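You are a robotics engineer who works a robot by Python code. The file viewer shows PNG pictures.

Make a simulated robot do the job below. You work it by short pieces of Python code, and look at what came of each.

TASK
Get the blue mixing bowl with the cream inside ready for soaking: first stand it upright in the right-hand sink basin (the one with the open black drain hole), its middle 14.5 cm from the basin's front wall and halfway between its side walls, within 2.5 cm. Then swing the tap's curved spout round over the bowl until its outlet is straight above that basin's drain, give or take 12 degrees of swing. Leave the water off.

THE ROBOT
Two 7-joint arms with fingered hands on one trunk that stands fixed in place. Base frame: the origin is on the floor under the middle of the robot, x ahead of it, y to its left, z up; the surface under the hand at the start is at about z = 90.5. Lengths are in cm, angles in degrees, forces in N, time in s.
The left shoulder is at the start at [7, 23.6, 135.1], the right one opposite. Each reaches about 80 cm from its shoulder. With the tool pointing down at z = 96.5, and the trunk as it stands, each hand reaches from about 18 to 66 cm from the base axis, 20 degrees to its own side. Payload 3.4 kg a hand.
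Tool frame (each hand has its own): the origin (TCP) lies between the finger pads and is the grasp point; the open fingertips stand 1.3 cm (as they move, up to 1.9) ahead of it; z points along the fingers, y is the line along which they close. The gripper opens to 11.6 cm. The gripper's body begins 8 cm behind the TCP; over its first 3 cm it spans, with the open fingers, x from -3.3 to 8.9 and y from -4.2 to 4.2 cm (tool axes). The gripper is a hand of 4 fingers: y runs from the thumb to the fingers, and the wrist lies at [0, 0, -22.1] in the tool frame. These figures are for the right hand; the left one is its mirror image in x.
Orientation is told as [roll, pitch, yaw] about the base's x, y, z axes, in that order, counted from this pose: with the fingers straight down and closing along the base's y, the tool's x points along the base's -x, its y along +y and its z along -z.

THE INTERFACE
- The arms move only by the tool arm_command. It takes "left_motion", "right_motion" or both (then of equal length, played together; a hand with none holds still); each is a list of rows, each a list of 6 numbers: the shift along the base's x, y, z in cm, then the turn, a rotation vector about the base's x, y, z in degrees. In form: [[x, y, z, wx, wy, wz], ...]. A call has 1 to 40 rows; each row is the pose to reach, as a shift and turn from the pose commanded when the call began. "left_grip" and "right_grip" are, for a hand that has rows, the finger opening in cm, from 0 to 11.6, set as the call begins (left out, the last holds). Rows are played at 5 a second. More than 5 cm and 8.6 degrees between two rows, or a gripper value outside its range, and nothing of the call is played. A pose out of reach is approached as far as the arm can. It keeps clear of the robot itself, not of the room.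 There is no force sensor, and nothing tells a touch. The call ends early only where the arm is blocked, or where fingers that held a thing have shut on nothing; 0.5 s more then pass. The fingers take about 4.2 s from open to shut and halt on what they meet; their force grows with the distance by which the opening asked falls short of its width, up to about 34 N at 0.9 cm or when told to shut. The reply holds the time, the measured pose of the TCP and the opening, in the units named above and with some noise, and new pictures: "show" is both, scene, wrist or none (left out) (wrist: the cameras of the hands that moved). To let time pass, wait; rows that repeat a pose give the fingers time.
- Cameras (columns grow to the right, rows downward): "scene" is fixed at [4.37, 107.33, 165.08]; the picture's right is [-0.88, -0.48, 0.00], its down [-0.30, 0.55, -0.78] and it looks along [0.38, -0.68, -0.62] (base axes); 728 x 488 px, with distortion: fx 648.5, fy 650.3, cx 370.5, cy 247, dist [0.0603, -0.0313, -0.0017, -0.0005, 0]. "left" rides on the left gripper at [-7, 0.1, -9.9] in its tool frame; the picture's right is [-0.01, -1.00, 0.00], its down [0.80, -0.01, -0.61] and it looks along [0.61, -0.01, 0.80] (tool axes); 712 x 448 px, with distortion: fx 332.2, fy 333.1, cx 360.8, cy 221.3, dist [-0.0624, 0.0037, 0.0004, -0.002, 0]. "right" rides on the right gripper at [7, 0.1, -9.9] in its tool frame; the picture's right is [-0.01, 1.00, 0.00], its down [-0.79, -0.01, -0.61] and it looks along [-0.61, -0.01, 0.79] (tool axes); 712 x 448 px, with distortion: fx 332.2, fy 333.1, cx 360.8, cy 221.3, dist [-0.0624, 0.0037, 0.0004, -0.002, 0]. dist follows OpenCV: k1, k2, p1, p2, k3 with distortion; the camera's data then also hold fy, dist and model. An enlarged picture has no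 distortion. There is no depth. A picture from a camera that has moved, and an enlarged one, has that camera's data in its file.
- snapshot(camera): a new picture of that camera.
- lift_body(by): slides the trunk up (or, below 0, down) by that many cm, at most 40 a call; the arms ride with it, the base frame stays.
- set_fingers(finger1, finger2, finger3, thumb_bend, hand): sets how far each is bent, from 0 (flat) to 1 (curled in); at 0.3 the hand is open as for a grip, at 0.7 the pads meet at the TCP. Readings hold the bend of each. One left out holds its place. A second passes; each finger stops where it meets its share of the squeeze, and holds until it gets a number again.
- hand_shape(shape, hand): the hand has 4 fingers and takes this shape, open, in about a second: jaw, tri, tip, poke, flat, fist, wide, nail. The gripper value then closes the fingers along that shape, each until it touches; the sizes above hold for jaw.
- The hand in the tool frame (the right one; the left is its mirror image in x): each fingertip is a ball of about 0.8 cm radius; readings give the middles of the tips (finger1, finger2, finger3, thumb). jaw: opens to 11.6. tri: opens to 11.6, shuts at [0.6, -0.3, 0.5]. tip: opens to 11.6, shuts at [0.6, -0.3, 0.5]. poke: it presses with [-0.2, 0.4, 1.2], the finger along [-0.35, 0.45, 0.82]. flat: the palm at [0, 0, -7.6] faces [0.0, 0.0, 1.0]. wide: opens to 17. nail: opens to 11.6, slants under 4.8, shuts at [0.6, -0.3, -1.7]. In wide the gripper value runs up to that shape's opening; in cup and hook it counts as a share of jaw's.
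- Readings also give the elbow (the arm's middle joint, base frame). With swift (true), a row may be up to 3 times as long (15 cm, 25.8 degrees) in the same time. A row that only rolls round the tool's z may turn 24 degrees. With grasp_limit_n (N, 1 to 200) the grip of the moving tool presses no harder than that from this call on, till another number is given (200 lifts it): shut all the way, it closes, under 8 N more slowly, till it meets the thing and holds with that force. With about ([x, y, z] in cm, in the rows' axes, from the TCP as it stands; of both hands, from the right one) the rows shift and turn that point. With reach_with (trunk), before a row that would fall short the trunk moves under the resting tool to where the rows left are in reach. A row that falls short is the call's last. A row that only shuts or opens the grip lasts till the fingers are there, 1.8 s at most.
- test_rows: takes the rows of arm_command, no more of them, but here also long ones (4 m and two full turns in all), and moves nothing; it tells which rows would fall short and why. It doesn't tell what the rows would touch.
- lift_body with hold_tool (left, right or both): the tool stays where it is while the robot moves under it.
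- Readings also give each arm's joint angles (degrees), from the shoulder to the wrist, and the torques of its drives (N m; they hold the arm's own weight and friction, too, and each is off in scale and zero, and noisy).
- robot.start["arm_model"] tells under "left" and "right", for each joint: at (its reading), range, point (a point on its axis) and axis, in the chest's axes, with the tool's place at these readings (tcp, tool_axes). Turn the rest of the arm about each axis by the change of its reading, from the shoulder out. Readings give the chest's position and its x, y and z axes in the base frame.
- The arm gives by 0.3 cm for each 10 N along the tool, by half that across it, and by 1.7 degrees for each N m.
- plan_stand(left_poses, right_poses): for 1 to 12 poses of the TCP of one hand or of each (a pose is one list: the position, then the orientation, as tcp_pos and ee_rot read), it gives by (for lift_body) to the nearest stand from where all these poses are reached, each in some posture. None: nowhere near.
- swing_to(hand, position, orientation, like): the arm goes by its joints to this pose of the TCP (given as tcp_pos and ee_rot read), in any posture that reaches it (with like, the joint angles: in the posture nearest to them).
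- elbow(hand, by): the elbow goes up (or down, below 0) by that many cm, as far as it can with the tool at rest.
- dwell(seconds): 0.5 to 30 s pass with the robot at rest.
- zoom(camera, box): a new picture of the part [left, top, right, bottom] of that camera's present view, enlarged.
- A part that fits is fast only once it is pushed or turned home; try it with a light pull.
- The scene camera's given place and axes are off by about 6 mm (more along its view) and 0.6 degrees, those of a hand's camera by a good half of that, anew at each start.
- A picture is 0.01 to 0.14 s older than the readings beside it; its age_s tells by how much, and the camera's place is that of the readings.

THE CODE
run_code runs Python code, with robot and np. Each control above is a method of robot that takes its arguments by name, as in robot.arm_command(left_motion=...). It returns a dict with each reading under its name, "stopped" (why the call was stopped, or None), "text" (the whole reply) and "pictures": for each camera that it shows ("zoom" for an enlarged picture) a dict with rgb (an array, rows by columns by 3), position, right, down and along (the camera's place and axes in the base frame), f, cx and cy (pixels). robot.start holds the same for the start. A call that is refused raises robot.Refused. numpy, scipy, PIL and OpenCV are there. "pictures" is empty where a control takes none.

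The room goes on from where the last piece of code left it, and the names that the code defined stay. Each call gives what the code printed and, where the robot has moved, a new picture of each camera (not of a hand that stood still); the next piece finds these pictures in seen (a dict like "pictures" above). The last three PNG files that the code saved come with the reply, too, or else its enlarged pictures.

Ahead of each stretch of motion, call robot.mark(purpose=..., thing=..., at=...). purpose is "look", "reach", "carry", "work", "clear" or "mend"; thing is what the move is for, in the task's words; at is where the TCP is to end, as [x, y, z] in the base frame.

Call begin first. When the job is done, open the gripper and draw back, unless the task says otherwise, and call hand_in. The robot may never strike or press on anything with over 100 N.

Request:
begin()

```text
The code runs in /workdir/runs/start0.
clock: 0.0
left_tcp_pos: [25.82, 30.44, 140.15]
left_ee_rot: [1.8, -1.1, -0.9]
left_width: 11.58
left_shape: jaw
left_bend: [0.3, 0.3, 0.3, 0.3]
left_fingertips: [[-1.96, 6.59, 0.5], [1.84, 6.58, 0.55], [1.89, -6.53, 0.57], [-1.85, -6.6, 0.55]]
left_joint angles: [38.7, 109.5, 8.1, 121.2, -47.6, 117.6, -54.0]
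left_joint torques: [2.28, 6.11, 3.87, -3.25, -0.08, 3.62, -0.04]
left_elbow: [3.17, 49.2, 144.42]
right_tcp_pos: [43.12, 2.74, 139.38]
right_ee_rot: [0.4, -0.6, -1.9]
right_width: 11.58
right_shape: jaw
right_bend: [0.3, 0.3, 0.3, 0.3]
right_fingertips: [[1.91, 6.57, 0.44], [-1.91, 6.6, 0.53], [-1.9, -6.6, 0.52], [1.93, -6.59, 0.54]]
right_joint angles: [118.0, -9.6, -76.1, 52.1, 106.4, -114.4, -19.8]
right_joint torques: [13.94, 2.31, 3.25, -1.49, 0.04, -0.25, -0.08]
right_elbow: [30.2, -16.13, 148.25]
trunk travel left (down, up): [-85.8, 8.2]
chest position: [0.2, -4.85, 135.53]
chest axes: [[1.0, 0.0002, -0.0019], [-0.0001, 0.9993, 0.0365], [0.0019, -0.0365, 0.9993]]
at 0 s; pictures: scene, right, left
```

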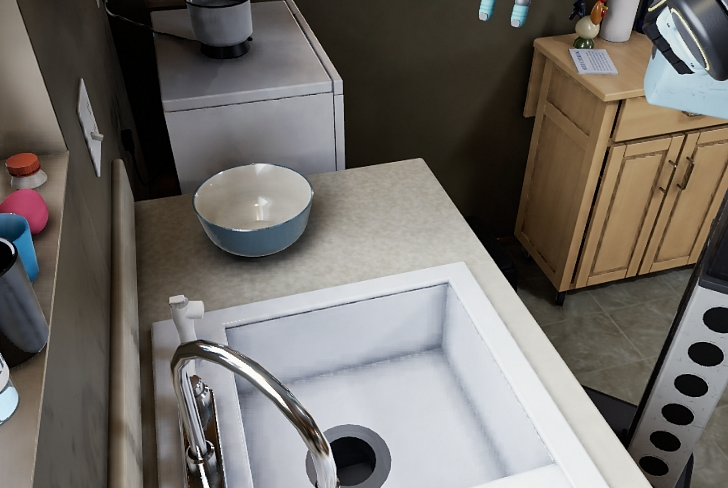

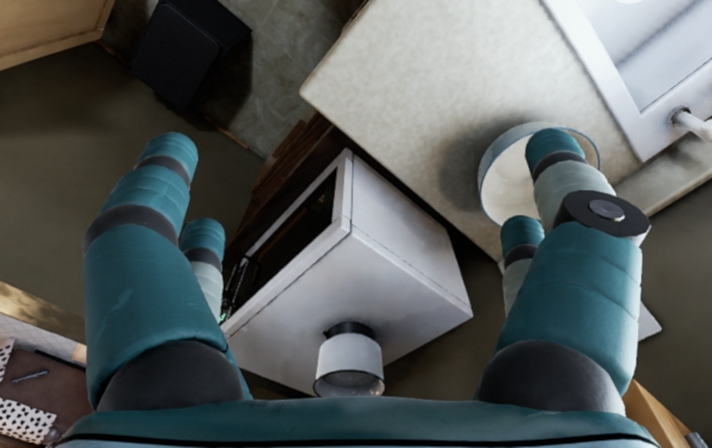

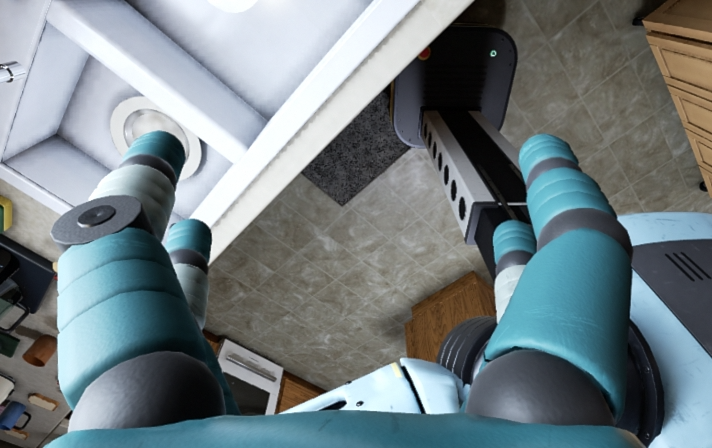

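```python
import json, pprint
s=robot.start
for k,v in s.items():
    if k not in('pictures','text','arm_model'): print(k,v)
pprint.pprint(s['arm_model'])
for c,p in s['pictures'].items():
    print(c,{k:(v if k!='rgb' else v.shape) for k,v in p.items()})
from PIL import Image
for c,p in s['pictures'].items():
    Image.fromarray(p['rgb']).resize((p['rgb'].shape[1]*2,p['rgb'].shape[0]*2),Image.LANCZOS).save(f'start_{c}.png')
```

```text
stopped None
clock 0.0
left_tcp_pos [25.82, 30.44, 140.15]
left_ee_rot [1.8, -1.1, -0.9]
left_width 11.58
left_shape jaw
left_bend [0.3, 0.3, 0.3, 0.3]
left_fingertips [[-1.96, 6.59, 0.5], [1.84, 6.58, 0.55], [1.89, -6.53, 0.57], [-1.85, -6.6, 0.55]]
left_joint angles [38.7, 109.5, 8.1, 121.2, -47.6, 117.6, -54.0]
left_joint torques [2.28, 6.11, 3.87, -3.25, -0.08, 3.62, -0.04]
left_elbow [3.17, 49.2, 144.42]
right_tcp_pos [43.12, 2.74, 139.38]
right_ee_rot [0.4, -0.6, -1.9]
right_width 11.58
right_shape jaw
right_bend [0.3, 0.3, 0.3, 0.3]
right_fingertips [[1.91, 6.57, 0.44], [-1.91, 6.6, 0.53], [-1.9, -6.6, 0.52], [1.93, -6.59, 0.54]]
right_joint angles [118.0, -9.6, -76.1, 52.1, 106.4, -114.4, -19.8]
right_joint torques [13.94, 2.31, 3.25, -1.49, 0.04, -0.25, -0.08]
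right_elbow [30.2, -16.13, 148.25]
trunk travel left (down, up) [-85.8, 8.2]
chest position [0.2, -4.85, 135.53]
chest axes [[1.0, 0.0002, -0.0019], [-0.0001, 0.9993, 0.0365], [0.0019, -0.0365, 0.9993]]
{'left': {'at': [38.69, 109.47, 8.09, 121.21, -47.64, 117.59, -54.02],
          'axis': [[-0.0001, -0.9993, 0.0365],
                   [0.7794, 0.0228, 0.6261],
                   [0.2088, -0.9517, -0.2252],
                   [0.6945, 0.3064, -0.6509],
                   [-0.6971, 0.5106, -0.5034],
                   [0.5996, 0.8001, -0.0186],
                   [-0.0257, 0.0425, 0.9988]],
          'point': [[6.75, 21.83, -1.2],
                    [6.75, 28.51, -1.45],
                    [5.04, 36.32, 0.4],
                    [3.01, 54.48, 6.79],
                    [10.29, 51.83, 13.31],
                    [24.68, 41.29, 23.7],
                    [24.82, 41.05, 18.21]],
          'range': [[-66.0, 170.0],
                    [-23.0, 147.0],
                    [-147.0, 147.0],
                    [2.0, 144.0],
                    [-164.0, 164.0],
                    [-115.0, 115.0],
                    [-172.0, 172.0]],
          'slides': [False, False, False, False, False, False, False],
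          'tcp': [25.25, 40.35, 1.59],
          'tool_axes': [[-0.9996, 0.014, -0.0263],
                        [0.0151, 0.999, -0.0421],
                        [0.0257, -0.0425, -0.9988]]},
 'right': {'at': [117.98, -9.64, -76.1, 52.09, 106.37, -114.37, -19.8],
           'axis': [[-0.0001, -0.9993, 0.0365],
                    [0.4708, -0.0323, -0.8816],
                    [0.8698, 0.1842, 0.4578],
                    [-0.4216, -0.2047, 0.8834],
                    [0.3321, 0.8716, 0.3605],
                    [0.9284, -0.3696, 0.0384],
                    [0.0148, -0.0664, -0.9977]],
           'point': [[6.75, -11.99, 0.04],
                     [6.75, -18.67, 0.28],
                     [13.88, -17.16, 4.04],
                     [29.8, -10.88, 13.09],
                     [35.44, -3.69, 17.45],
                     [42.3, 14.3, 24.89],
                     [42.38, 13.93, 19.4]],
           'range': [[-66.0, 170.0],
                     [-23.0, 147.0],
                     [-147.0, 147.0],
                     [2.0, 144.0],
                     [-164.0, 164.0],
                     [-115.0, 115.0],
                     [-172.0, 172.0]],
           'slides': [False, False, False, False, False, False, False],
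           'tcp': [42.63, 12.83, 2.8],
           'tool_axes': [[-0.9993, 0.0337, -0.0171],
                         [0.0348, 0.9972, -0.0659],
                         [0.0148, -0.0664, -0.9977]]}}
scene {'position': array([  4.37, 107.33, 165.08]), 'right': array([-0.8768, -0.4808,  0.    ]), 'down': array([-0.3003,  0.5477, -0.7809]), 'along': array([ 0.3755, -0.6848, -0.6246]), 'f': 648.5, 'cx': 370.5, 'cy': 247.0, 'fy': 650.3, 'dist': array([ 0.0603, -0.0313, -0.0017, -0.0005,  0.    ]), 'model': 'radial', 'age_s': 0.027, 'rgb': (488, 728, 3)}
right {'position': array([ 36.  ,   2.99, 149.18]), 'right': array([0.0433, 0.999 , 0.0064]), 'down': array([ 0.7886, -0.0382,  0.6137]), 'along': array([ 0.6133, -0.0215, -0.7896]), 'f': 332.2, 'cx': 360.8, 'cy': 221.3, 'fy': 333.1, 'dist': array([-0.0624,  0.0037,  0.0004, -0.002 ,  0.    ]), 'model': 'radial', 'age_s': 0.044, 'rgb': (448, 712, 3)}
left {'position': array([ 32.7 ,  29.98, 150.31]), 'right': array([-0.0068, -0.9995, -0.0316]), 'down': array([-0.8073, -0.0131,  0.59  ]), 'along': array([-0.5902,  0.0295, -0.8067]), 'f': 332.2, 'cx': 360.8, 'cy': 221.3, 'fy': 333.1, 'dist': array([-0.0624,  0.0037,  0.0004, -0.002 ,  0.    ]), 'model': 'radial', 'age_s': 0.051, 'rgb': (448, 712, 3)}
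at 0 s; pictures: start_scene.png, start_right.png, start_left.png
```

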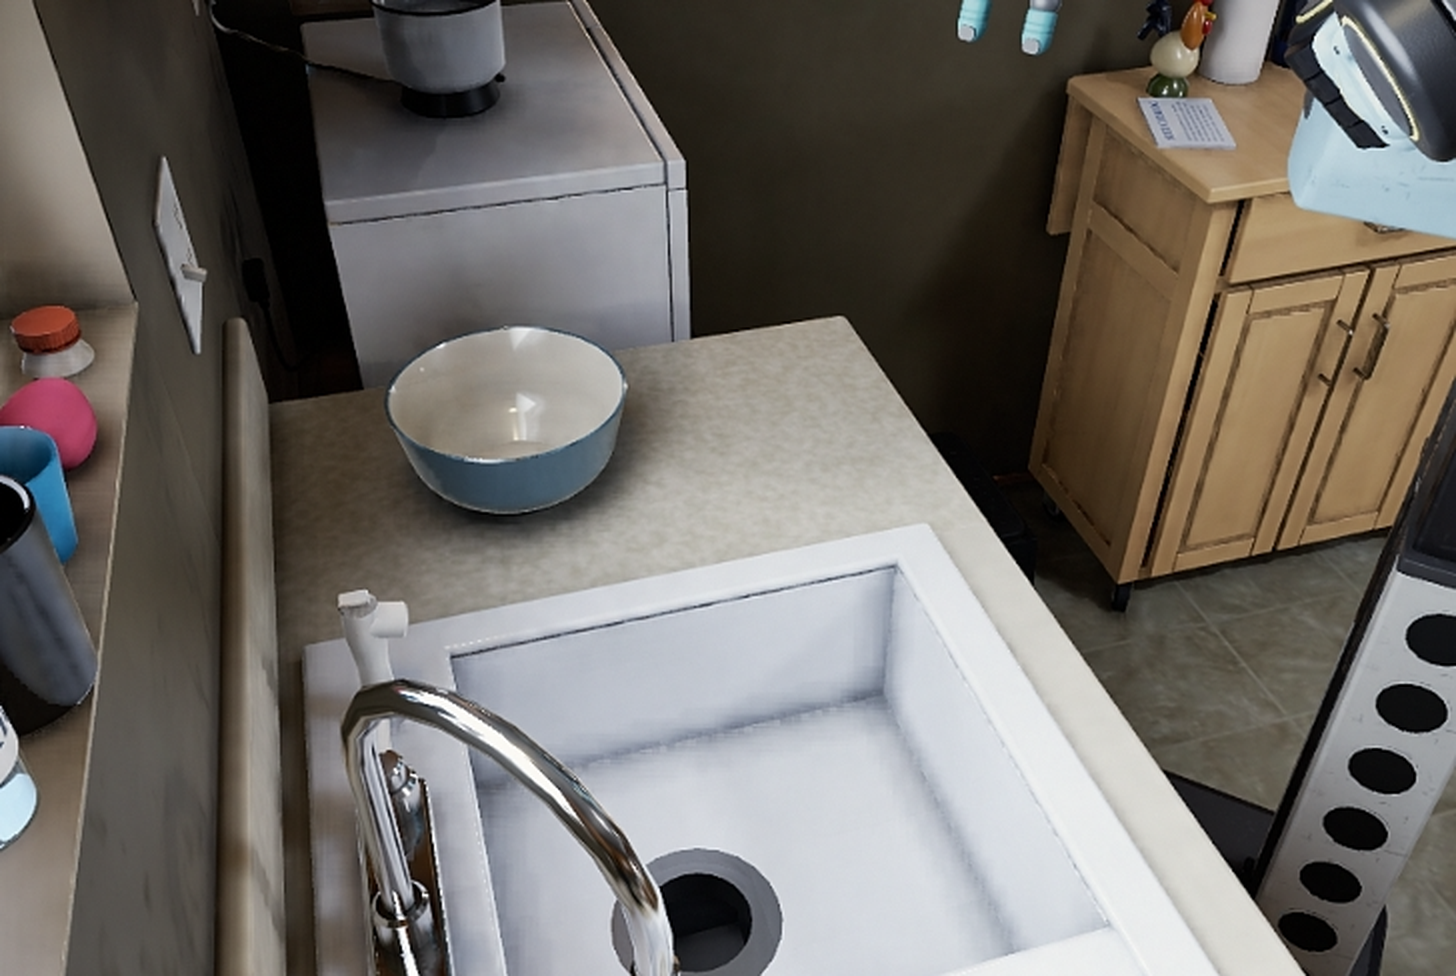

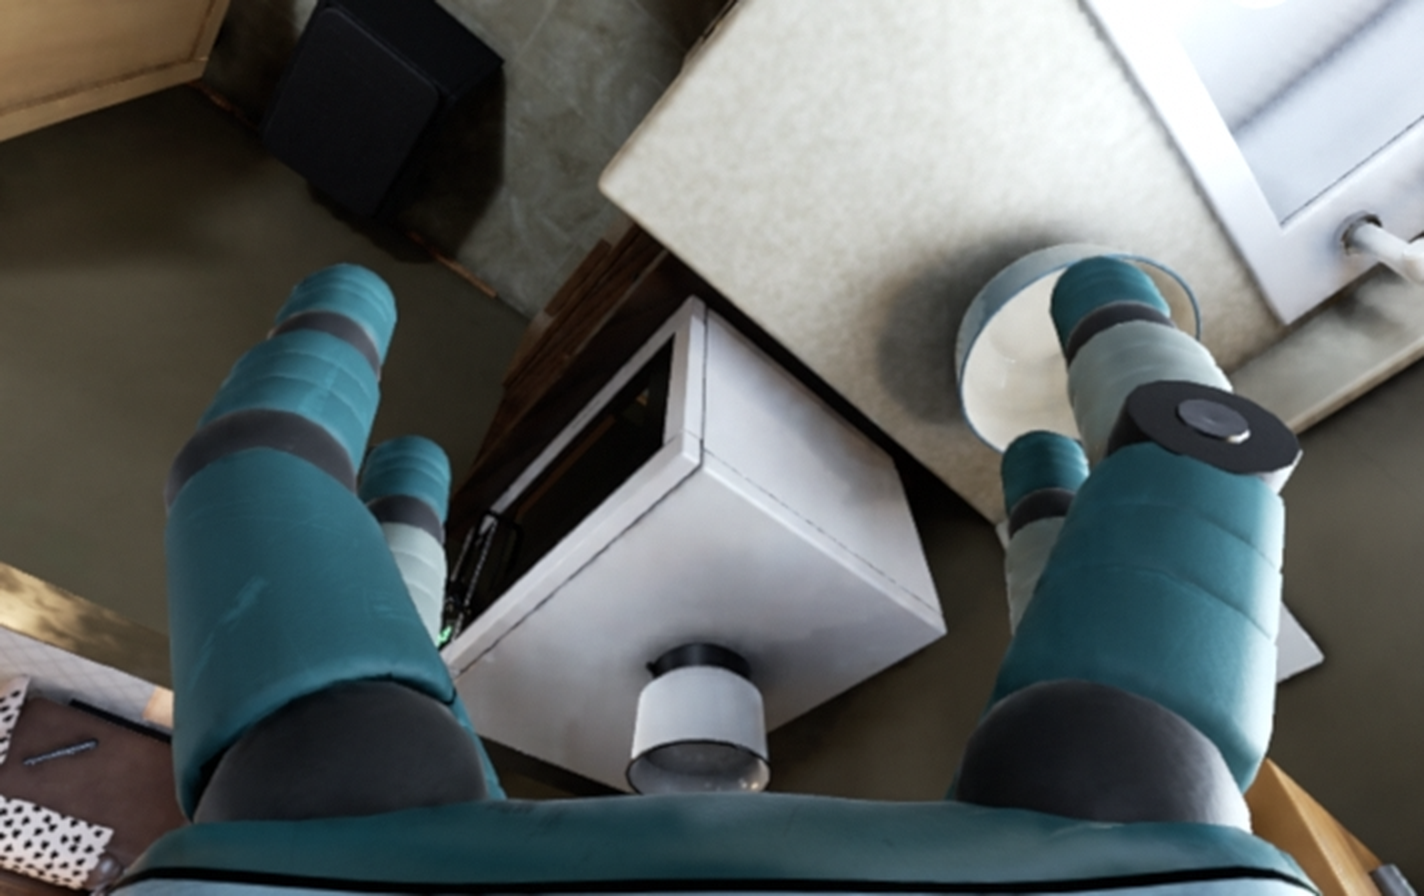

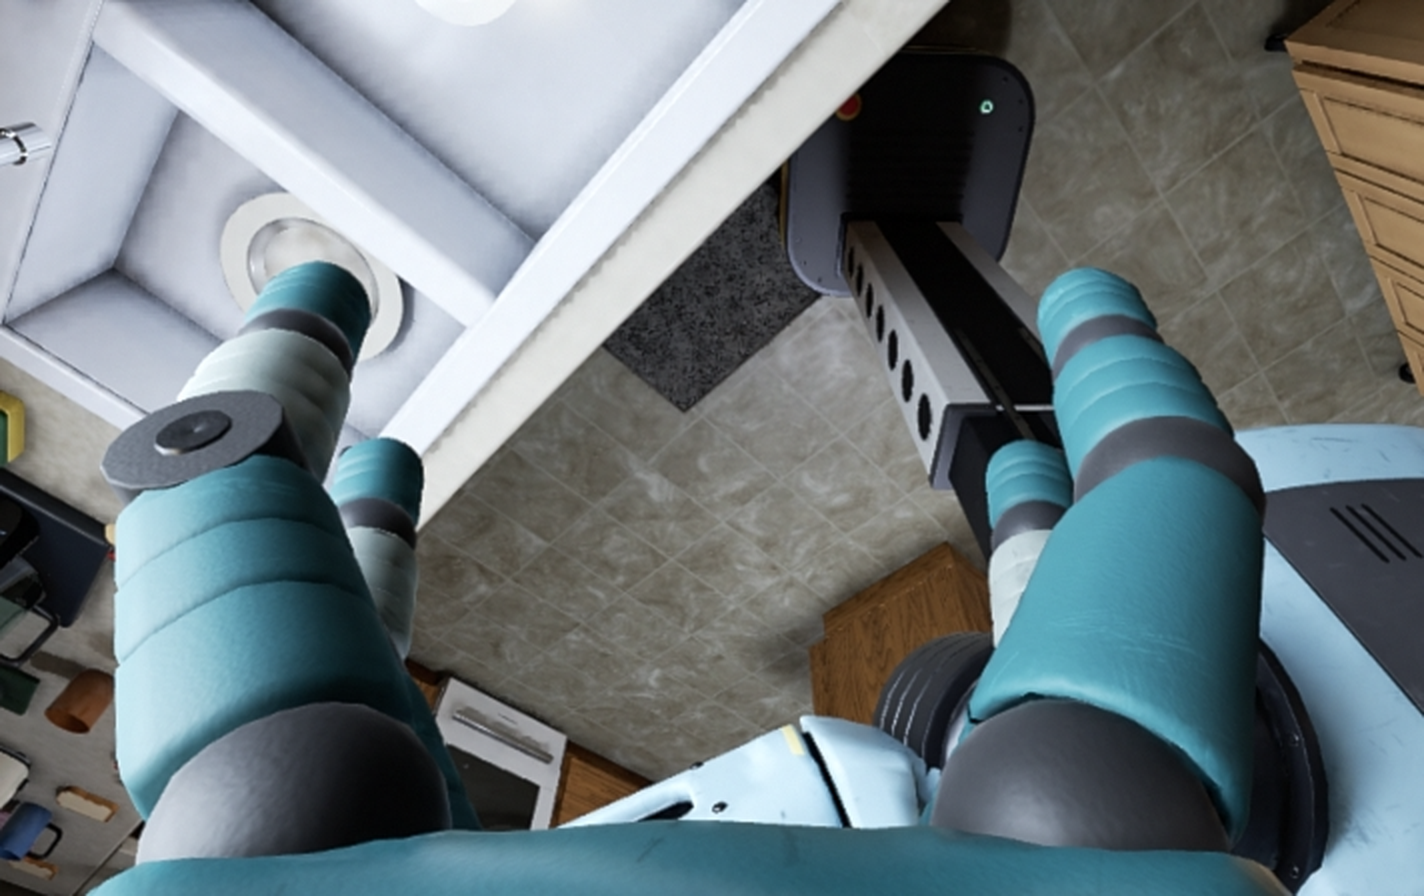

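```python
import cv2
from scipy.spatial.transform import Rotation as Rot
def ray(p,u,v):
    f=p['f'];fy=p.get('fy',f)
    K=np.array([[f,0,p['cx']],[0,fy,p['cy']],[0,0,1]])
    d=p.get('dist',None)
    if d is None: x,y=(u-p['cx'])/f,(v-p['cy'])/fy
    else:
        x,y=cv2.undistortPointsIter(np.array([[[u,v]]],float),K,np.array(d,float),None,None,(3,100,1e-9))[0,0]
    r=np.array(p['right'])*x+np.array(p['down'])*y+np.array(p['along'])
    return np.array(p['position'],float),r/np.linalg.norm(r)
def onz(p,u,v,z):
    o,r=ray(p,u,v); return o+r*(z-o[2])/r[2]
def proj(p,P):
    P=np.atleast_2d(np.array(P,float))-np.array(p['position'])
    X=np.stack([P@np.array(p['right']),P@np.array(p['down']),P@np.array(p['along'])],1)
    x=X[:,0]/X[:,2];y=X[:,1]/X[:,2]
    d=p.get('dist',None)
    if d is not None:
        k1,k2,p1,p2,k3=d;r2=x*x+y*y;q=1+k1*r2+k2*r2*r2+k3*r2**3
        x,y=x*q+2*p1*x*y+p2*(r2+2*x*x),y*q+p1*(r2+2*y*y)+2*p2*x*y
    return np.stack([p['f']*x+p['cx'],p.get('fy',p['f'])*y+p['cy']],1)
def tri(obs):
    A=np.zeros((3,3));b=np.zeros(3);R=[]
    for p,u,v in obs:
        o,r=ray(p,u,v);M=np.eye(3)-np.outer(r,r);A+=M;b+=M@o;R.append((o,M))
    X=np.linalg.solve(A,b)
    return X,[round(float(np.linalg.norm(M@(X-o))),2) for o,M in R]
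np.set_printoptions(precision=2,suppress=True)
S0=s['pictures']['scene'];R0=s['pictures']['right'];L0=s['pictures']['left']
print('counter corner',tri([(S0,421.5,158.5),(R0,299.5,93)]))
print('basin back right top',tri([(S0,225,327.5),(R0,640.5,112.5)]))
print('sink outer back right',tri([(S0,152,323),(R0,642,162)]))
print('basin front left top',tri([(S0,555,463),(L0,248,149)]))
Z={}
Z['bowl']=robot.zoom(camera='scene',box=[175,145,335,275])['pictures']['zoom']
Z['basin']=robot.zoom(camera='scene',box=[140,240,640,488])['pictures']['zoom']
Z['tap']=robot.zoom(camera='scene',box=[140,280,410,488])['pictures']['zoom']
for k,p in Z.items(): print(k,{a:(b if a!='rgb' else b.shape) for a,b in p.items()})
```

```text
counter corner (array([53.84, -7.91, 90.06]), [0.73, 0.73])
basin back right top (array([58.61, 55.06, 91.03]), [0.53, 0.53])
sink outer back right (array([68.98, 60.02, 91.36]), [0.55, 0.55])
basin front left top (array([ 6.69, 53.84, 91.46]), [0.13, 0.13])
bowl {'position': array([  4.37, 107.33, 165.08]), 'right': array([-0.88, -0.48,  0.  ]), 'down': array([-0.3 ,  0.55, -0.78]), 'along': array([ 0.38, -0.68, -0.62]), 'f': 2431.5, 'cx': 794.9, 'cy': 380.5, 'age_s': 0.027, 'rgb': (485, 728, 3)}
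basin {'position': array([  4.37, 107.33, 165.08]), 'right': array([-0.88, -0.48,  0.  ]), 'down': array([-0.3 ,  0.55, -0.78]), 'along': array([ 0.38, -0.68, -0.62]), 'f': 951.9, 'cx': 335.7, 'cy': 124.9, 'age_s': 0.027, 'rgb': (485, 728, 3)}
tap {'position': array([  4.37, 107.33, 165.08]), 'right': array([-0.88, -0.48,  0.  ]), 'down': array([-0.3 ,  0.55, -0.78]), 'along': array([ 0.38, -0.68, -0.62]), 'f': 1526.7, 'cx': 586.7, 'cy': -77.3, 'age_s': 0.027, 'rgb': (485, 728, 3)}
at 0 s; pictures: 002_zoom.png, 003_zoom.png, 004_zoom.png
```

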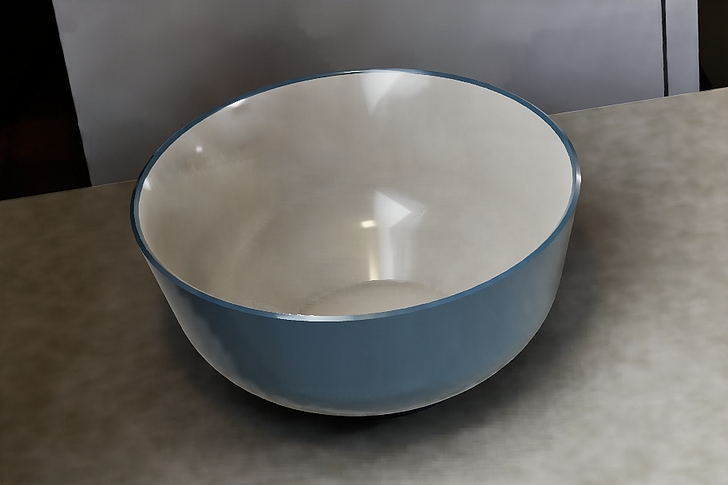

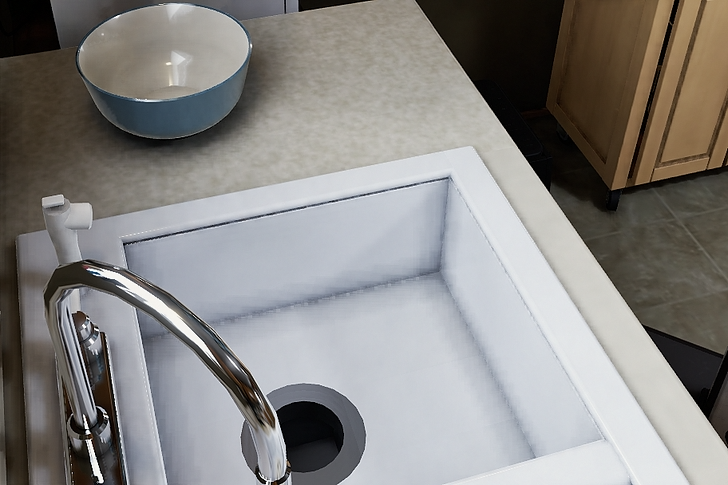

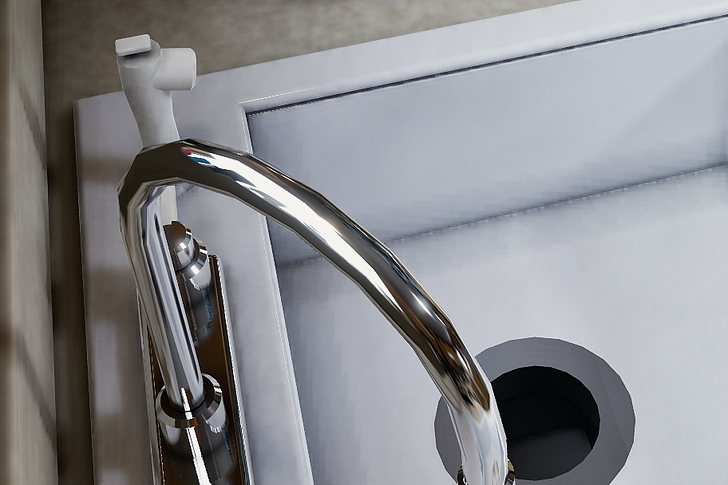

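```python
Z['r_bowl']=robot.zoom(camera='right',box=[450,90,712,260])['pictures']['zoom']
Z['r_sink']=robot.zoom(camera='right',box=[500,0,712,170])['pictures']['zoom']
Z['l_sink']=robot.zoom(camera='left',box=[0,0,330,240])['pictures']['zoom']
```

```text
at 0 s; pictures: 005_zoom.png, 006_zoom.png, 007_zoom.png
```

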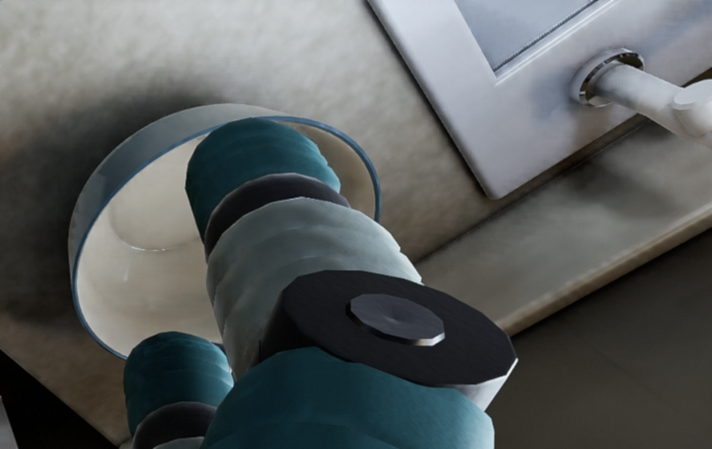

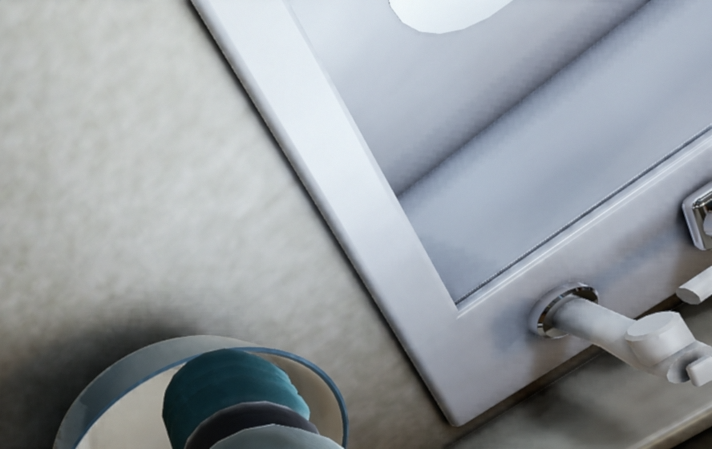

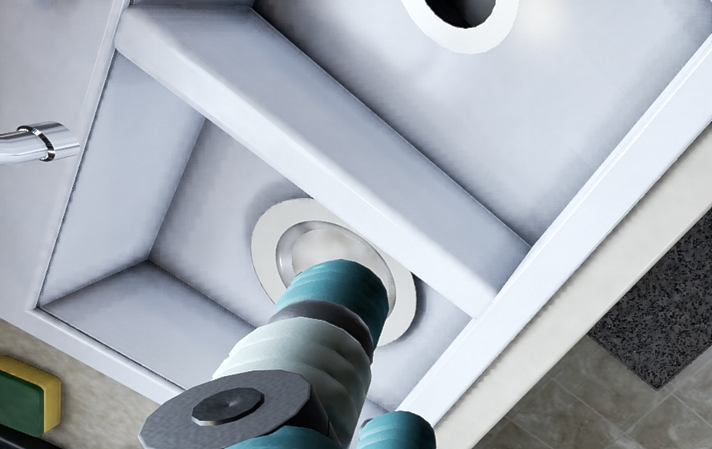

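```python
Z['fr']=robot.zoom(camera='scene',box=[380,250,560,370])['pictures']['zoom']
Z['fl']=robot.zoom(camera='scene',box=[440,368,620,488])['pictures']['zoom']
Z['dr']=robot.zoom(camera='scene',box=[260,388,410,488])['pictures']['zoom']
for nm,p,u,v in [('BR',Z['tap'],243,104),('BR',Z['r_sink'],458,313),('BRout',Z['tap'],76,100),('BRout',Z['r_sink'],452,425),('FR',Z['basin'],451,175),('FRout',Z['basin'],472,146),('FL',Z['basin'],606,439),('FL',Z['l_sink'],498,293),('BL',Z['l_sink'],127,10),('LBL',Z['l_sink'],36,307)]:
    print(nm,onz(p,u,v,91.3))
print([onz(S0,u,v,90.5) for u,v in [(421.5,158.5),(650,487),(134,201)]])
```

```text
BR [59.63 54.72 91.3 ]
BR [58.58 54.83 91.3 ]
BRout [69.76 59.85 91.3 ]
BRout [68.39 59.21 91.3 ]
FR [32.46 28.17 91.3 ]
FRout [32.33 22.1  91.3 ]
FL [ 6.66 53.76 91.3 ]
FL [ 6.5  53.78 91.3 ]
BL [32.86 81.19 91.3 ]
LBL [  4.31 110.08  91.3 ]
[array([54.34, -7.29, 90.5 ]), array([-4.38, 50.76, 90.5 ]), array([97.74, 35.47, 90.5 ])]
at 0 s; pictures: 008_zoom.png, 009_zoom.png, 010_zoom.png
```

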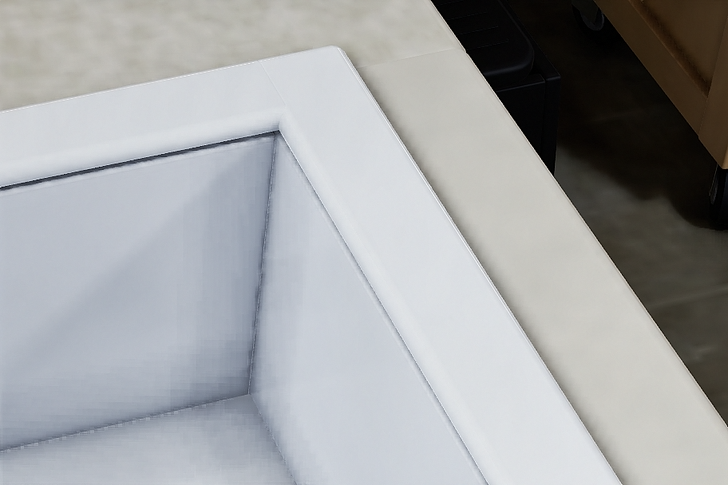

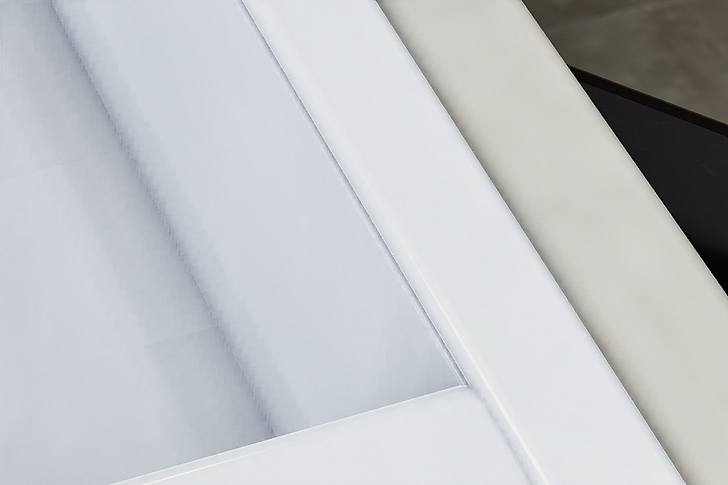

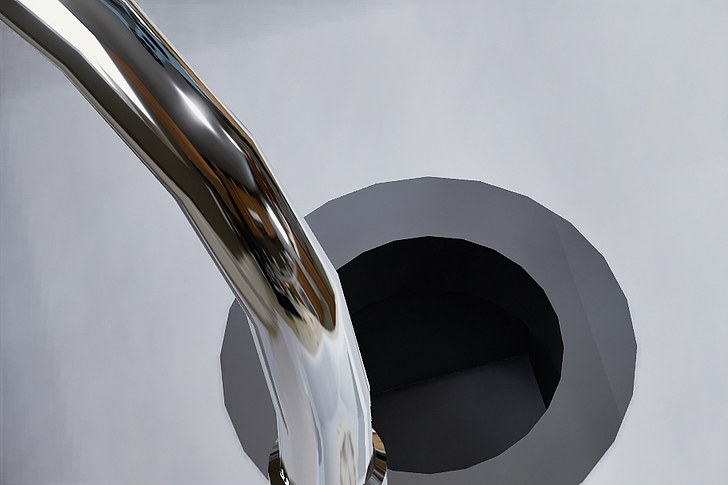

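```python
from scipy.optimize import least_squares
A_=np.array([1,1,0])/2**.5;B_=np.array([-1,1,0])/2**.5
def ab(P): P=np.array(P);return np.array([P@A_,P@B_,P[2]])
def xy(a,b,z): return a*A_+b*B_+np.array([0,0,z])
rimS=[(131,215),(137,181),(160,146),(200,116),(250,93),(310,76),(380,69),(440,73),(500,89),(545,113),(572,145),(581,178),(574,212),(550,245),(510,275),(450,302),(390,316),(320,321),(260,316),(200,299),(160,272),(138,243)]
rimR=[(73,290),(78,255),(95,218),(125,183),(160,155),(200,133),(270,116),(310,120),(345,137),(370,165),(381,200),(82,323),(100,345),(122,359)]
def fitcirc(sets,x0):
    def f(x):
        out=[]
        for p,pts in sets:
            for u,v in pts:
                P=onz(p,u,v,x[2]);out.append(np.hypot(P[0]-x[0],P[1]-x[1])-x[3])
        return out
    r=least_squares(f,x0);return r.x,np.std(r.fun)
def fitcircz(p,pts,z):
    P=np.array([onz(p,u,v,z) for u,v in pts])
    r=least_squares(lambda x:np.hypot(P[:,0]-x[0],P[:,1]-x[1])-x[2],[*P.mean(0)[:2],8]);return r.x,np.std(r.fun)
print(fitcirc([(Z['bowl'],rimS),(Z['r_bowl'],rimR)],[70,30,100,10]))
for z in (98,99,100,101,102): print(z,fitcircz(Z['bowl'],rimS,z),fitcircz(Z['r_bowl'],rimR,z))
for z in (70,72,74,76,78): print(z,'FR bottom',ab(onz(Z['fr'],250,394,z)),'BL bottom',ab(onz(Z['l_sink'],254,8,z)),'LBL bottom',ab(onz(Z['l_sink'],148,261,z)))
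print('FR',ab(onz(Z['fr'],277,132,90.5)),'FL',ab(onz(Z['fl'],467,386,90.5)),'LBL',ab(onz(Z['l_sink'],39,306,90.5)))
drS=[(429,177),(481,181),(529,197),(572,222),(606,258),(628,301),(637,347),(632,396),(613,441),(377,184),(328,202),(235,299),(221,349),(223,397),(240,443)]
drL=[(403,0),(415,22),(432,40),(452,51),(472,54),(490,49),(505,37),(515,19),(519,0)]
print(fitcirc([(Z['dr'],drS),(Z['l_sink'],drL)],[35,58,74,6]))
for z in (72,73,74,75,76):
    c,e=fitcircz(Z['dr'],drS,z);c2,e2=fitcircz(Z['l_sink'],drL,z);print(z,ab([*c[:2],z]),c[2],ab([*c2[:2],z]),c2[2])
print('spout ring',tri([(Z['dr'],327,470),(Z['l_sink'],36,143)]))
```

```text
(array([ 67.92,  33.63, 100.61,  10.63]), np.float64(0.34816642562511385))
98 (array([70.84, 30.72, 10.95]), np.float64(0.045879268117043265)) (array([68.82, 34.86, 10.96]), np.float64(0.056557529084418516))
99 (array([69.85, 31.86, 10.79]), np.float64(0.0451953195762416)) (array([68.18, 34.23, 10.74]), np.float64(0.05545245817616566))
100 (array([68.86, 33.  , 10.63]), np.float64(0.04451137103543802)) (array([67.54, 33.61, 10.53]), np.float64(0.05434738726791335))
101 (array([67.87, 34.14, 10.46]), np.float64(0.0438274224946363)) (array([66.9 , 32.99, 10.32]), np.float64(0.053242316359657434))
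102 (array([66.88, 35.29, 10.3 ]), np.float64(0.04314347395383269)) (array([66.26, 32.37, 10.1 ]), np.float64(0.05213724545140327))
70 FR bottom [41.1  -7.16 70.  ] BL bottom [82.78 36.12 70.  ] LBL bottom [83.05 80.36 70.  ]
72 FR bottom [41.89 -5.48 72.  ] BL bottom [81.83 35.17 72.  ] LBL bottom [82.09 78.31 72.  ]
74 FR bottom [42.69 -3.8  74.  ] BL bottom [80.87 34.22 74.  ] LBL bottom [81.12 76.27 74.  ]
76 FR bottom [43.49 -2.11 76.  ] BL bottom [79.91 33.28 76.  ] LBL bottom [80.16 74.22 76.  ]
78 FR bottom [44.28 -0.43 78.  ] BL bottom [78.95 32.33 78.  ] LBL bottom [79.2  72.17 78.  ]
FR [42.76 -3.57 90.5 ] FL [42.45 32.92 90.5 ] LBL [81.15 75.4  90.5 ]
(array([35.62, 57.33, 75.17,  6.83]), np.float64(0.1347532210203678))
72 [65.32 13.18 72.  ] 6.974396580661601 [66.25 16.35 72.  ] 6.9040758716096855
73 [65.46 13.82 73.  ] 6.899467524150324 [65.97 16.12 73.  ] 6.81591247145257
74 [65.61 14.46 74.  ] 6.824538467637763 [65.69 15.88 74.  ] 6.727749071362702
75 [65.76 15.1  75.  ] 6.749609411120664 [65.41 15.65 75.  ] 6.639585670595924
76 [65.91 15.74 76.  ] 6.674680354610233 [65.13 15.42 76.  ] 6.551422270460429
spout ring (array([ 25.  ,  78.64, 107.52]), [0.1, 0.1])
at 0 s; pictures: none, as the robot has not moved
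```

```python
for z in (92,94,96,98,100): print(z,'collar',ab(onz(Z['tap'],188,398,z)))
print('sprayer base',ab(onz(Z['r_sink'],563,312,91.5)),'plate end',ab(onz(Z['r_sink'],688,226,91.5)),ab(onz(Z['tap'],218,256,92.5)))
Z['rh']=robot.zoom(camera='scene',box=[440,0,570,60])['pictures']['zoom']
Z['lf']=robot.zoom(camera='left',box=[0,0,150,130])['pictures']['zoom']
Z['tapb']=robot.zoom(camera='scene',box=[100,400,400,488])['pictures']['zoom']
AM=s['arm_model']
R00=np.diag([-1.,1,-1])
def rpy2R(rpy): return Rot.from_euler('xyz',rpy,degrees=True).as_matrix()@R00
def R2rpy(R): return Rot.from_matrix(R@R00).as_euler('xyz',degrees=True)
def fk(q,st,hand='left'):
    m=AM[hand];R=np.eye(3);t=np.zeros(3);pts=[]
    for i in range(7):
        ax=np.array(m['axis'][i]);p=np.array(m['point'][i]);pts.append(R@p+t)
        Ri=Rot.from_rotvec(ax/np.linalg.norm(ax)*np.radians(q[i]-m['at'][i])).as_matrix()
        t=R@(p-Ri@p)+t;R=R@Ri
    C=np.array(st['chest axes']).T;c=np.array(st['chest position'])
    return C@(R@np.array(m['tcp'])+t)+c, C@R@np.array(m['tool_axes']).T, np.array([C@p+c for p in pts])
P,R,pts=fk(s['left_joint angles'],s);print(P,R2rpy(R));print(pts)
```

```text
92 collar [86.26 19.22 92.  ]
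94 collar [86.07 20.69 94.  ]
96 collar [85.87 22.16 96.  ]
98 collar [85.67 23.62 98.  ]
100 collar [ 85.47  25.09 100.  ]
sprayer base [85.96  2.81 91.5 ] plate end [85.51 10.84 91.5 ] [83.67 10.14 92.5 ]
[ 25.44  35.42 138.56] [-0.33 -1.36 -0.82]
[[  6.95  17.01 135.11]
 [  6.94  23.69 135.11]
 [  5.23  31.43 137.25]
 [  3.21  49.34 144.31]
 [ 10.5   46.46 150.72]
 [ 24.91  35.55 160.69]
 [ 25.04  35.51 155.19]]
at 0 s; pictures: 011_zoom.png, 012_zoom.png, 013_zoom.png
```

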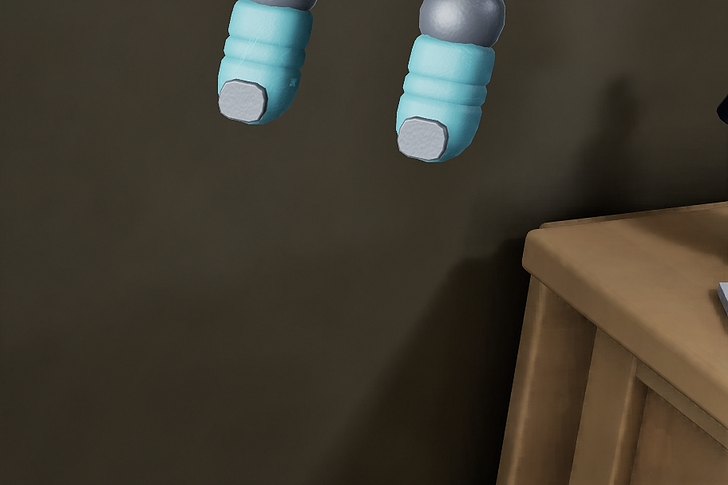

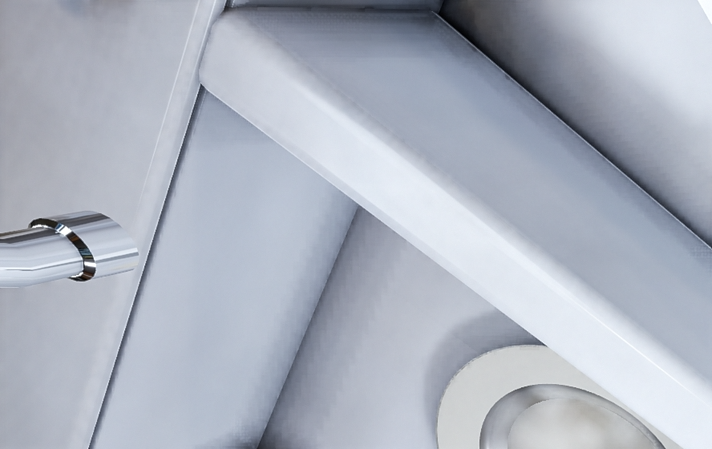

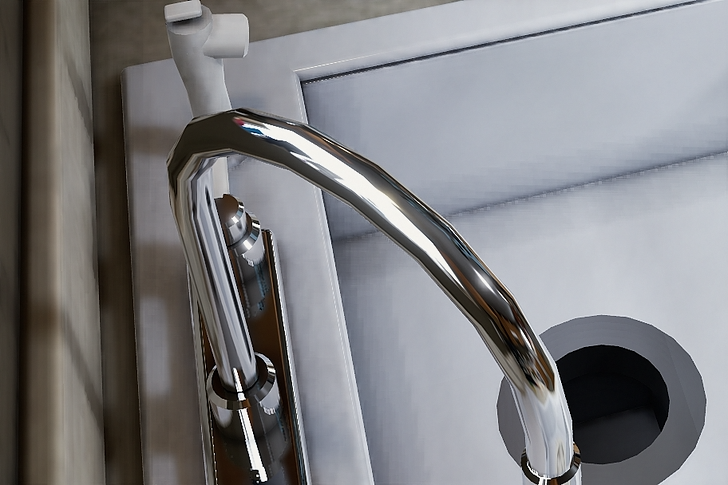

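```python
Rr=rpy2R(s['right_ee_rot']);tips=np.array(s['right_tcp_pos'])+np.array(s['right_fingertips'])@Rr.T
print('reading',proj(Z['rh'],tips))
P,R,pts=fk(s['right_joint angles'],s,'right');print(P,R2rpy(R));print('model',proj(Z['rh'],P+np.array(s['right_fingertips'])@R.T))
for yaw,d in [(-90,180),(-135,135),(-45,225),(45,135),(90,180),(0,90),(0,270)]:
    u=np.array([np.cos(np.radians(d)),np.sin(np.radians(d)),0])
    G=np.array([67.7,33.5,97.5])+9.7*u
    dR=Rot.from_matrix(rpy2R([0,0,yaw])@rpy2R(s['left_ee_rot']).T).as_rotvec(degrees=True)
    r=robot.test_rows(left_motion=[[*(G-np.array(s['left_tcp_pos'])),*dR]])
    print(yaw,d,G,r['text'])
```

```text
reading [[ 160.8  -285.01]
 [  29.63 -302.18]
 [ 224.28 -401.54]
 [ 346.54 -382.8 ]]
[ 42.83   7.85 138.74] [-1.69 -0.78 -1.97]
model [[  92.53 -200.1 ]
 [ -41.55 -219.7 ]
 [ 167.08 -347.02]
 [ 292.37 -326.36]]
-90 180 [58.  33.5 97.5] left hand would fall short: row 1 (row 1: joint 1, 2 at its end (1 is at the shoulder); short by 6.1 cm and 10.0 degrees; another posture of the arm reaches the last pose; with reach_with the robot looks for a place from which the rows are in reach)
left fingertips at the last pose, as now bent (base frame): [[64.4, 31.7, 96.9], [64.4, 35.5, 96.9], [51.2, 35.5, 96.9], [51.2, 31.7, 96.9]]
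-135 135 [60.84 40.36 97.5 ] left hand would fall short: row 1 (row 1: joint 1, 7 at its end (1 is at the shoulder); short by 13.9 cm and 33.0 degrees; the last pose is in reach with the trunk moved by -5.0 cm; with reach_with the robot looks for a place from which the rows are in reach)
left fingertips at the last pose, as now bent (base frame): [[63.9, 34.4, 96.9], [66.6, 37.1, 96.9], [57.3, 46.5, 96.9], [54.6, 43.8, 96.9]]
-45 225 [60.84 26.64 97.5 ] left hand would fall short: row 1 (row 1: joint 1, 2 at its end (1 is at the shoulder); short by 9.8 cm and 7.0 degrees; another posture of the arm reaches the last pose; with reach_with the robot looks for a place from which the rows are in reach)
left fingertips at the last pose, as now bent (base frame): [[66.6, 30.0, 96.9], [63.9, 32.7, 96.9], [54.6, 23.4, 96.9], [57.3, 20.7, 96.9]]
45 135 [60.84 40.36 97.5 ] left hand would fall short: row 1 (row 1: joint 1, 2 at its end (1 is at the shoulder); short by 8.1 cm and 7.0 degrees; the last pose is in reach with the trunk moved by -5.0 cm; with reach_with the robot looks for a place from which the rows are in reach)
left fingertips at the last pose, as now bent (base frame): [[57.3, 46.5, 96.9], [54.6, 43.8, 96.9], [63.9, 34.4, 96.9], [66.6, 37.1, 96.9]]
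90 180 [58.  33.5 97.5] left hand would fall short: row 1 (row 1: joint 1, 2 at its end (1 is at the shoulder); short by 6.1 cm and 10.0 degrees; another posture of the arm reaches the last pose; with reach_with the robot looks for a place from which the rows are in reach)
left fingertips at the last pose, as now bent (base frame): [[51.2, 35.5, 96.9], [51.2, 31.7, 96.9], [64.4, 31.7, 96.9], [64.4, 35.5, 96.9]]
0 90 [67.7 43.2 97.5] left hand would fall short: row 1 (row 1: joint 1, 2 at its end (1 is at the shoulder); short by 14.3 cm and 0.0 degrees; no clear posture reaches the last pose from here; with reach_with the robot looks for a place from which the rows are in reach)
left fingertips at the last pose, as now bent (base frame): [[69.4, 49.9, 96.9], [65.6, 49.9, 96.9], [65.6, 36.7, 96.9], [69.4, 36.7, 96.9]]
0 270 [67.7 23.8 97.5] left hand would fall short: row 1 (row 1: joint 1, 2 at its end (1 is at the shoulder); short by 16.5 cm and 1.0 degrees; no clear posture reaches the last pose from here; it does with the tool turned by [0.0, -30.0, 0.0] degrees about the base axes; with reach_with the robot looks for a place from which the rows are in reach)
left fingertips at the last pose, as now bent (base frame): [[69.4, 30.5, 96.9], [65.6, 30.5, 96.9], [65.6, 17.3, 96.9], [69.4, 17.3, 96.9]]
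at 0 s; pictures: scene
```

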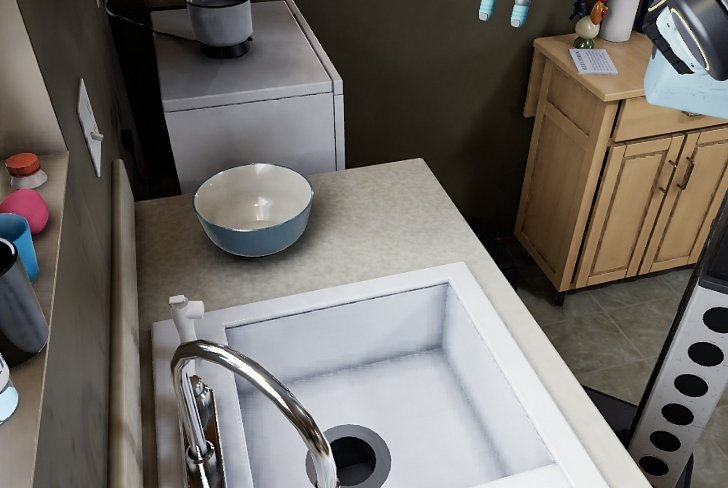

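```python
Rl=rpy2R(s['left_ee_rot']);tips=np.array(s['left_tcp_pos'])+np.array(s['left_fingertips'])@Rl.T
print('reading',proj(Z['rh'],tips))
P,R,pts=fk(s['left_joint angles'],s,'left');print('model',proj(Z['rh'],P+np.array(s['left_fingertips'])@R.T))
for h in('left','right'):
    P,R,pts=fk(s[h+'_joint angles'],s,h)
    C=np.array(s['chest axes']).T
    print(h,'C@fk',C@P,R2rpy(C@R),'reading',s[h+'_tcp_pos'],s[h+'_ee_rot'])
r=robot.snapshot(camera='left');print(r['text'])
Z['base']=robot.zoom(camera='left',box=[290,0,560,220])['pictures']['zoom']
```

```text
reading [[275.75  81.48]
 [458.74 121.18]
 [659.41 -43.1 ]
 [496.98 -74.58]]
model [[191.65 259.25]
 [379.31 304.64]
 [599.01  90.8 ]
 [432.22  54.99]]
left C@fk [ 25.69  30.34 139.71] [ 1.76 -1.22 -0.86] reading [25.82, 30.44, 140.15] [1.8, -1.1, -0.9]
right C@fk [ 43.1    2.79 138.84] [ 0.39 -0.6  -1.99] reading [43.12, 2.74, 139.38] [0.4, -0.6, -1.9]
taken
at 0 s; pictures: 023_zoom.png
```

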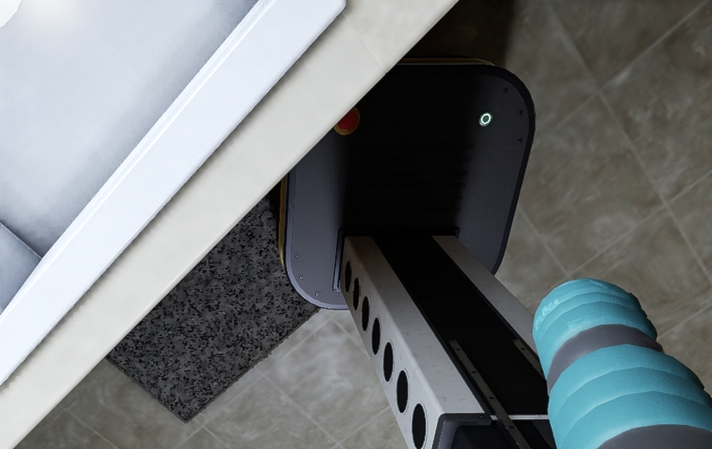

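```python
def ona(p,u,v,a):
    o,r=ray(p,u,v);return o+r*(a-o@A_)/(r@A_)
def onb(p,u,v,b):
    o,r=ray(p,u,v);return o+r*(b-o@B_)/(r@B_)
print('backsplash foot',ab(onz(S0,134,201,90.5)),ab(onz(S0,141,480,90.5)))
print('switch plate corner',[ (ab(x),e) for x,e in [tri([(S0,82,78),(R0,662,329)])]])
for a in (95,97,99):
    P=ona(R0,634,380,a);print(a,ab(P),proj(S0,P))
Z['cab']=robot.zoom(camera='right',box=[560,300,712,448])['pictures']['zoom']
Z['cabs']=robot.zoom(camera='scene',box=[0,0,330,100])['pictures']['zoom']
```

```text
backsplash foot [ 94.19 -44.03  90.5 ] [93.78 20.25 90.5 ]
switch plate corner [(array([ 93.07, -23.66, 123.01]), [2.11, 2.11])]
95 [ 95.   -30.96 125.38] [[74.98 57.22]]
97 [ 97.   -31.18 124.67] [[62.16 62.54]]
99 [ 99.   -31.41 123.97] [[49.37 67.83]]
at 0 s; pictures: 024_zoom.png, 025_zoom.png
```

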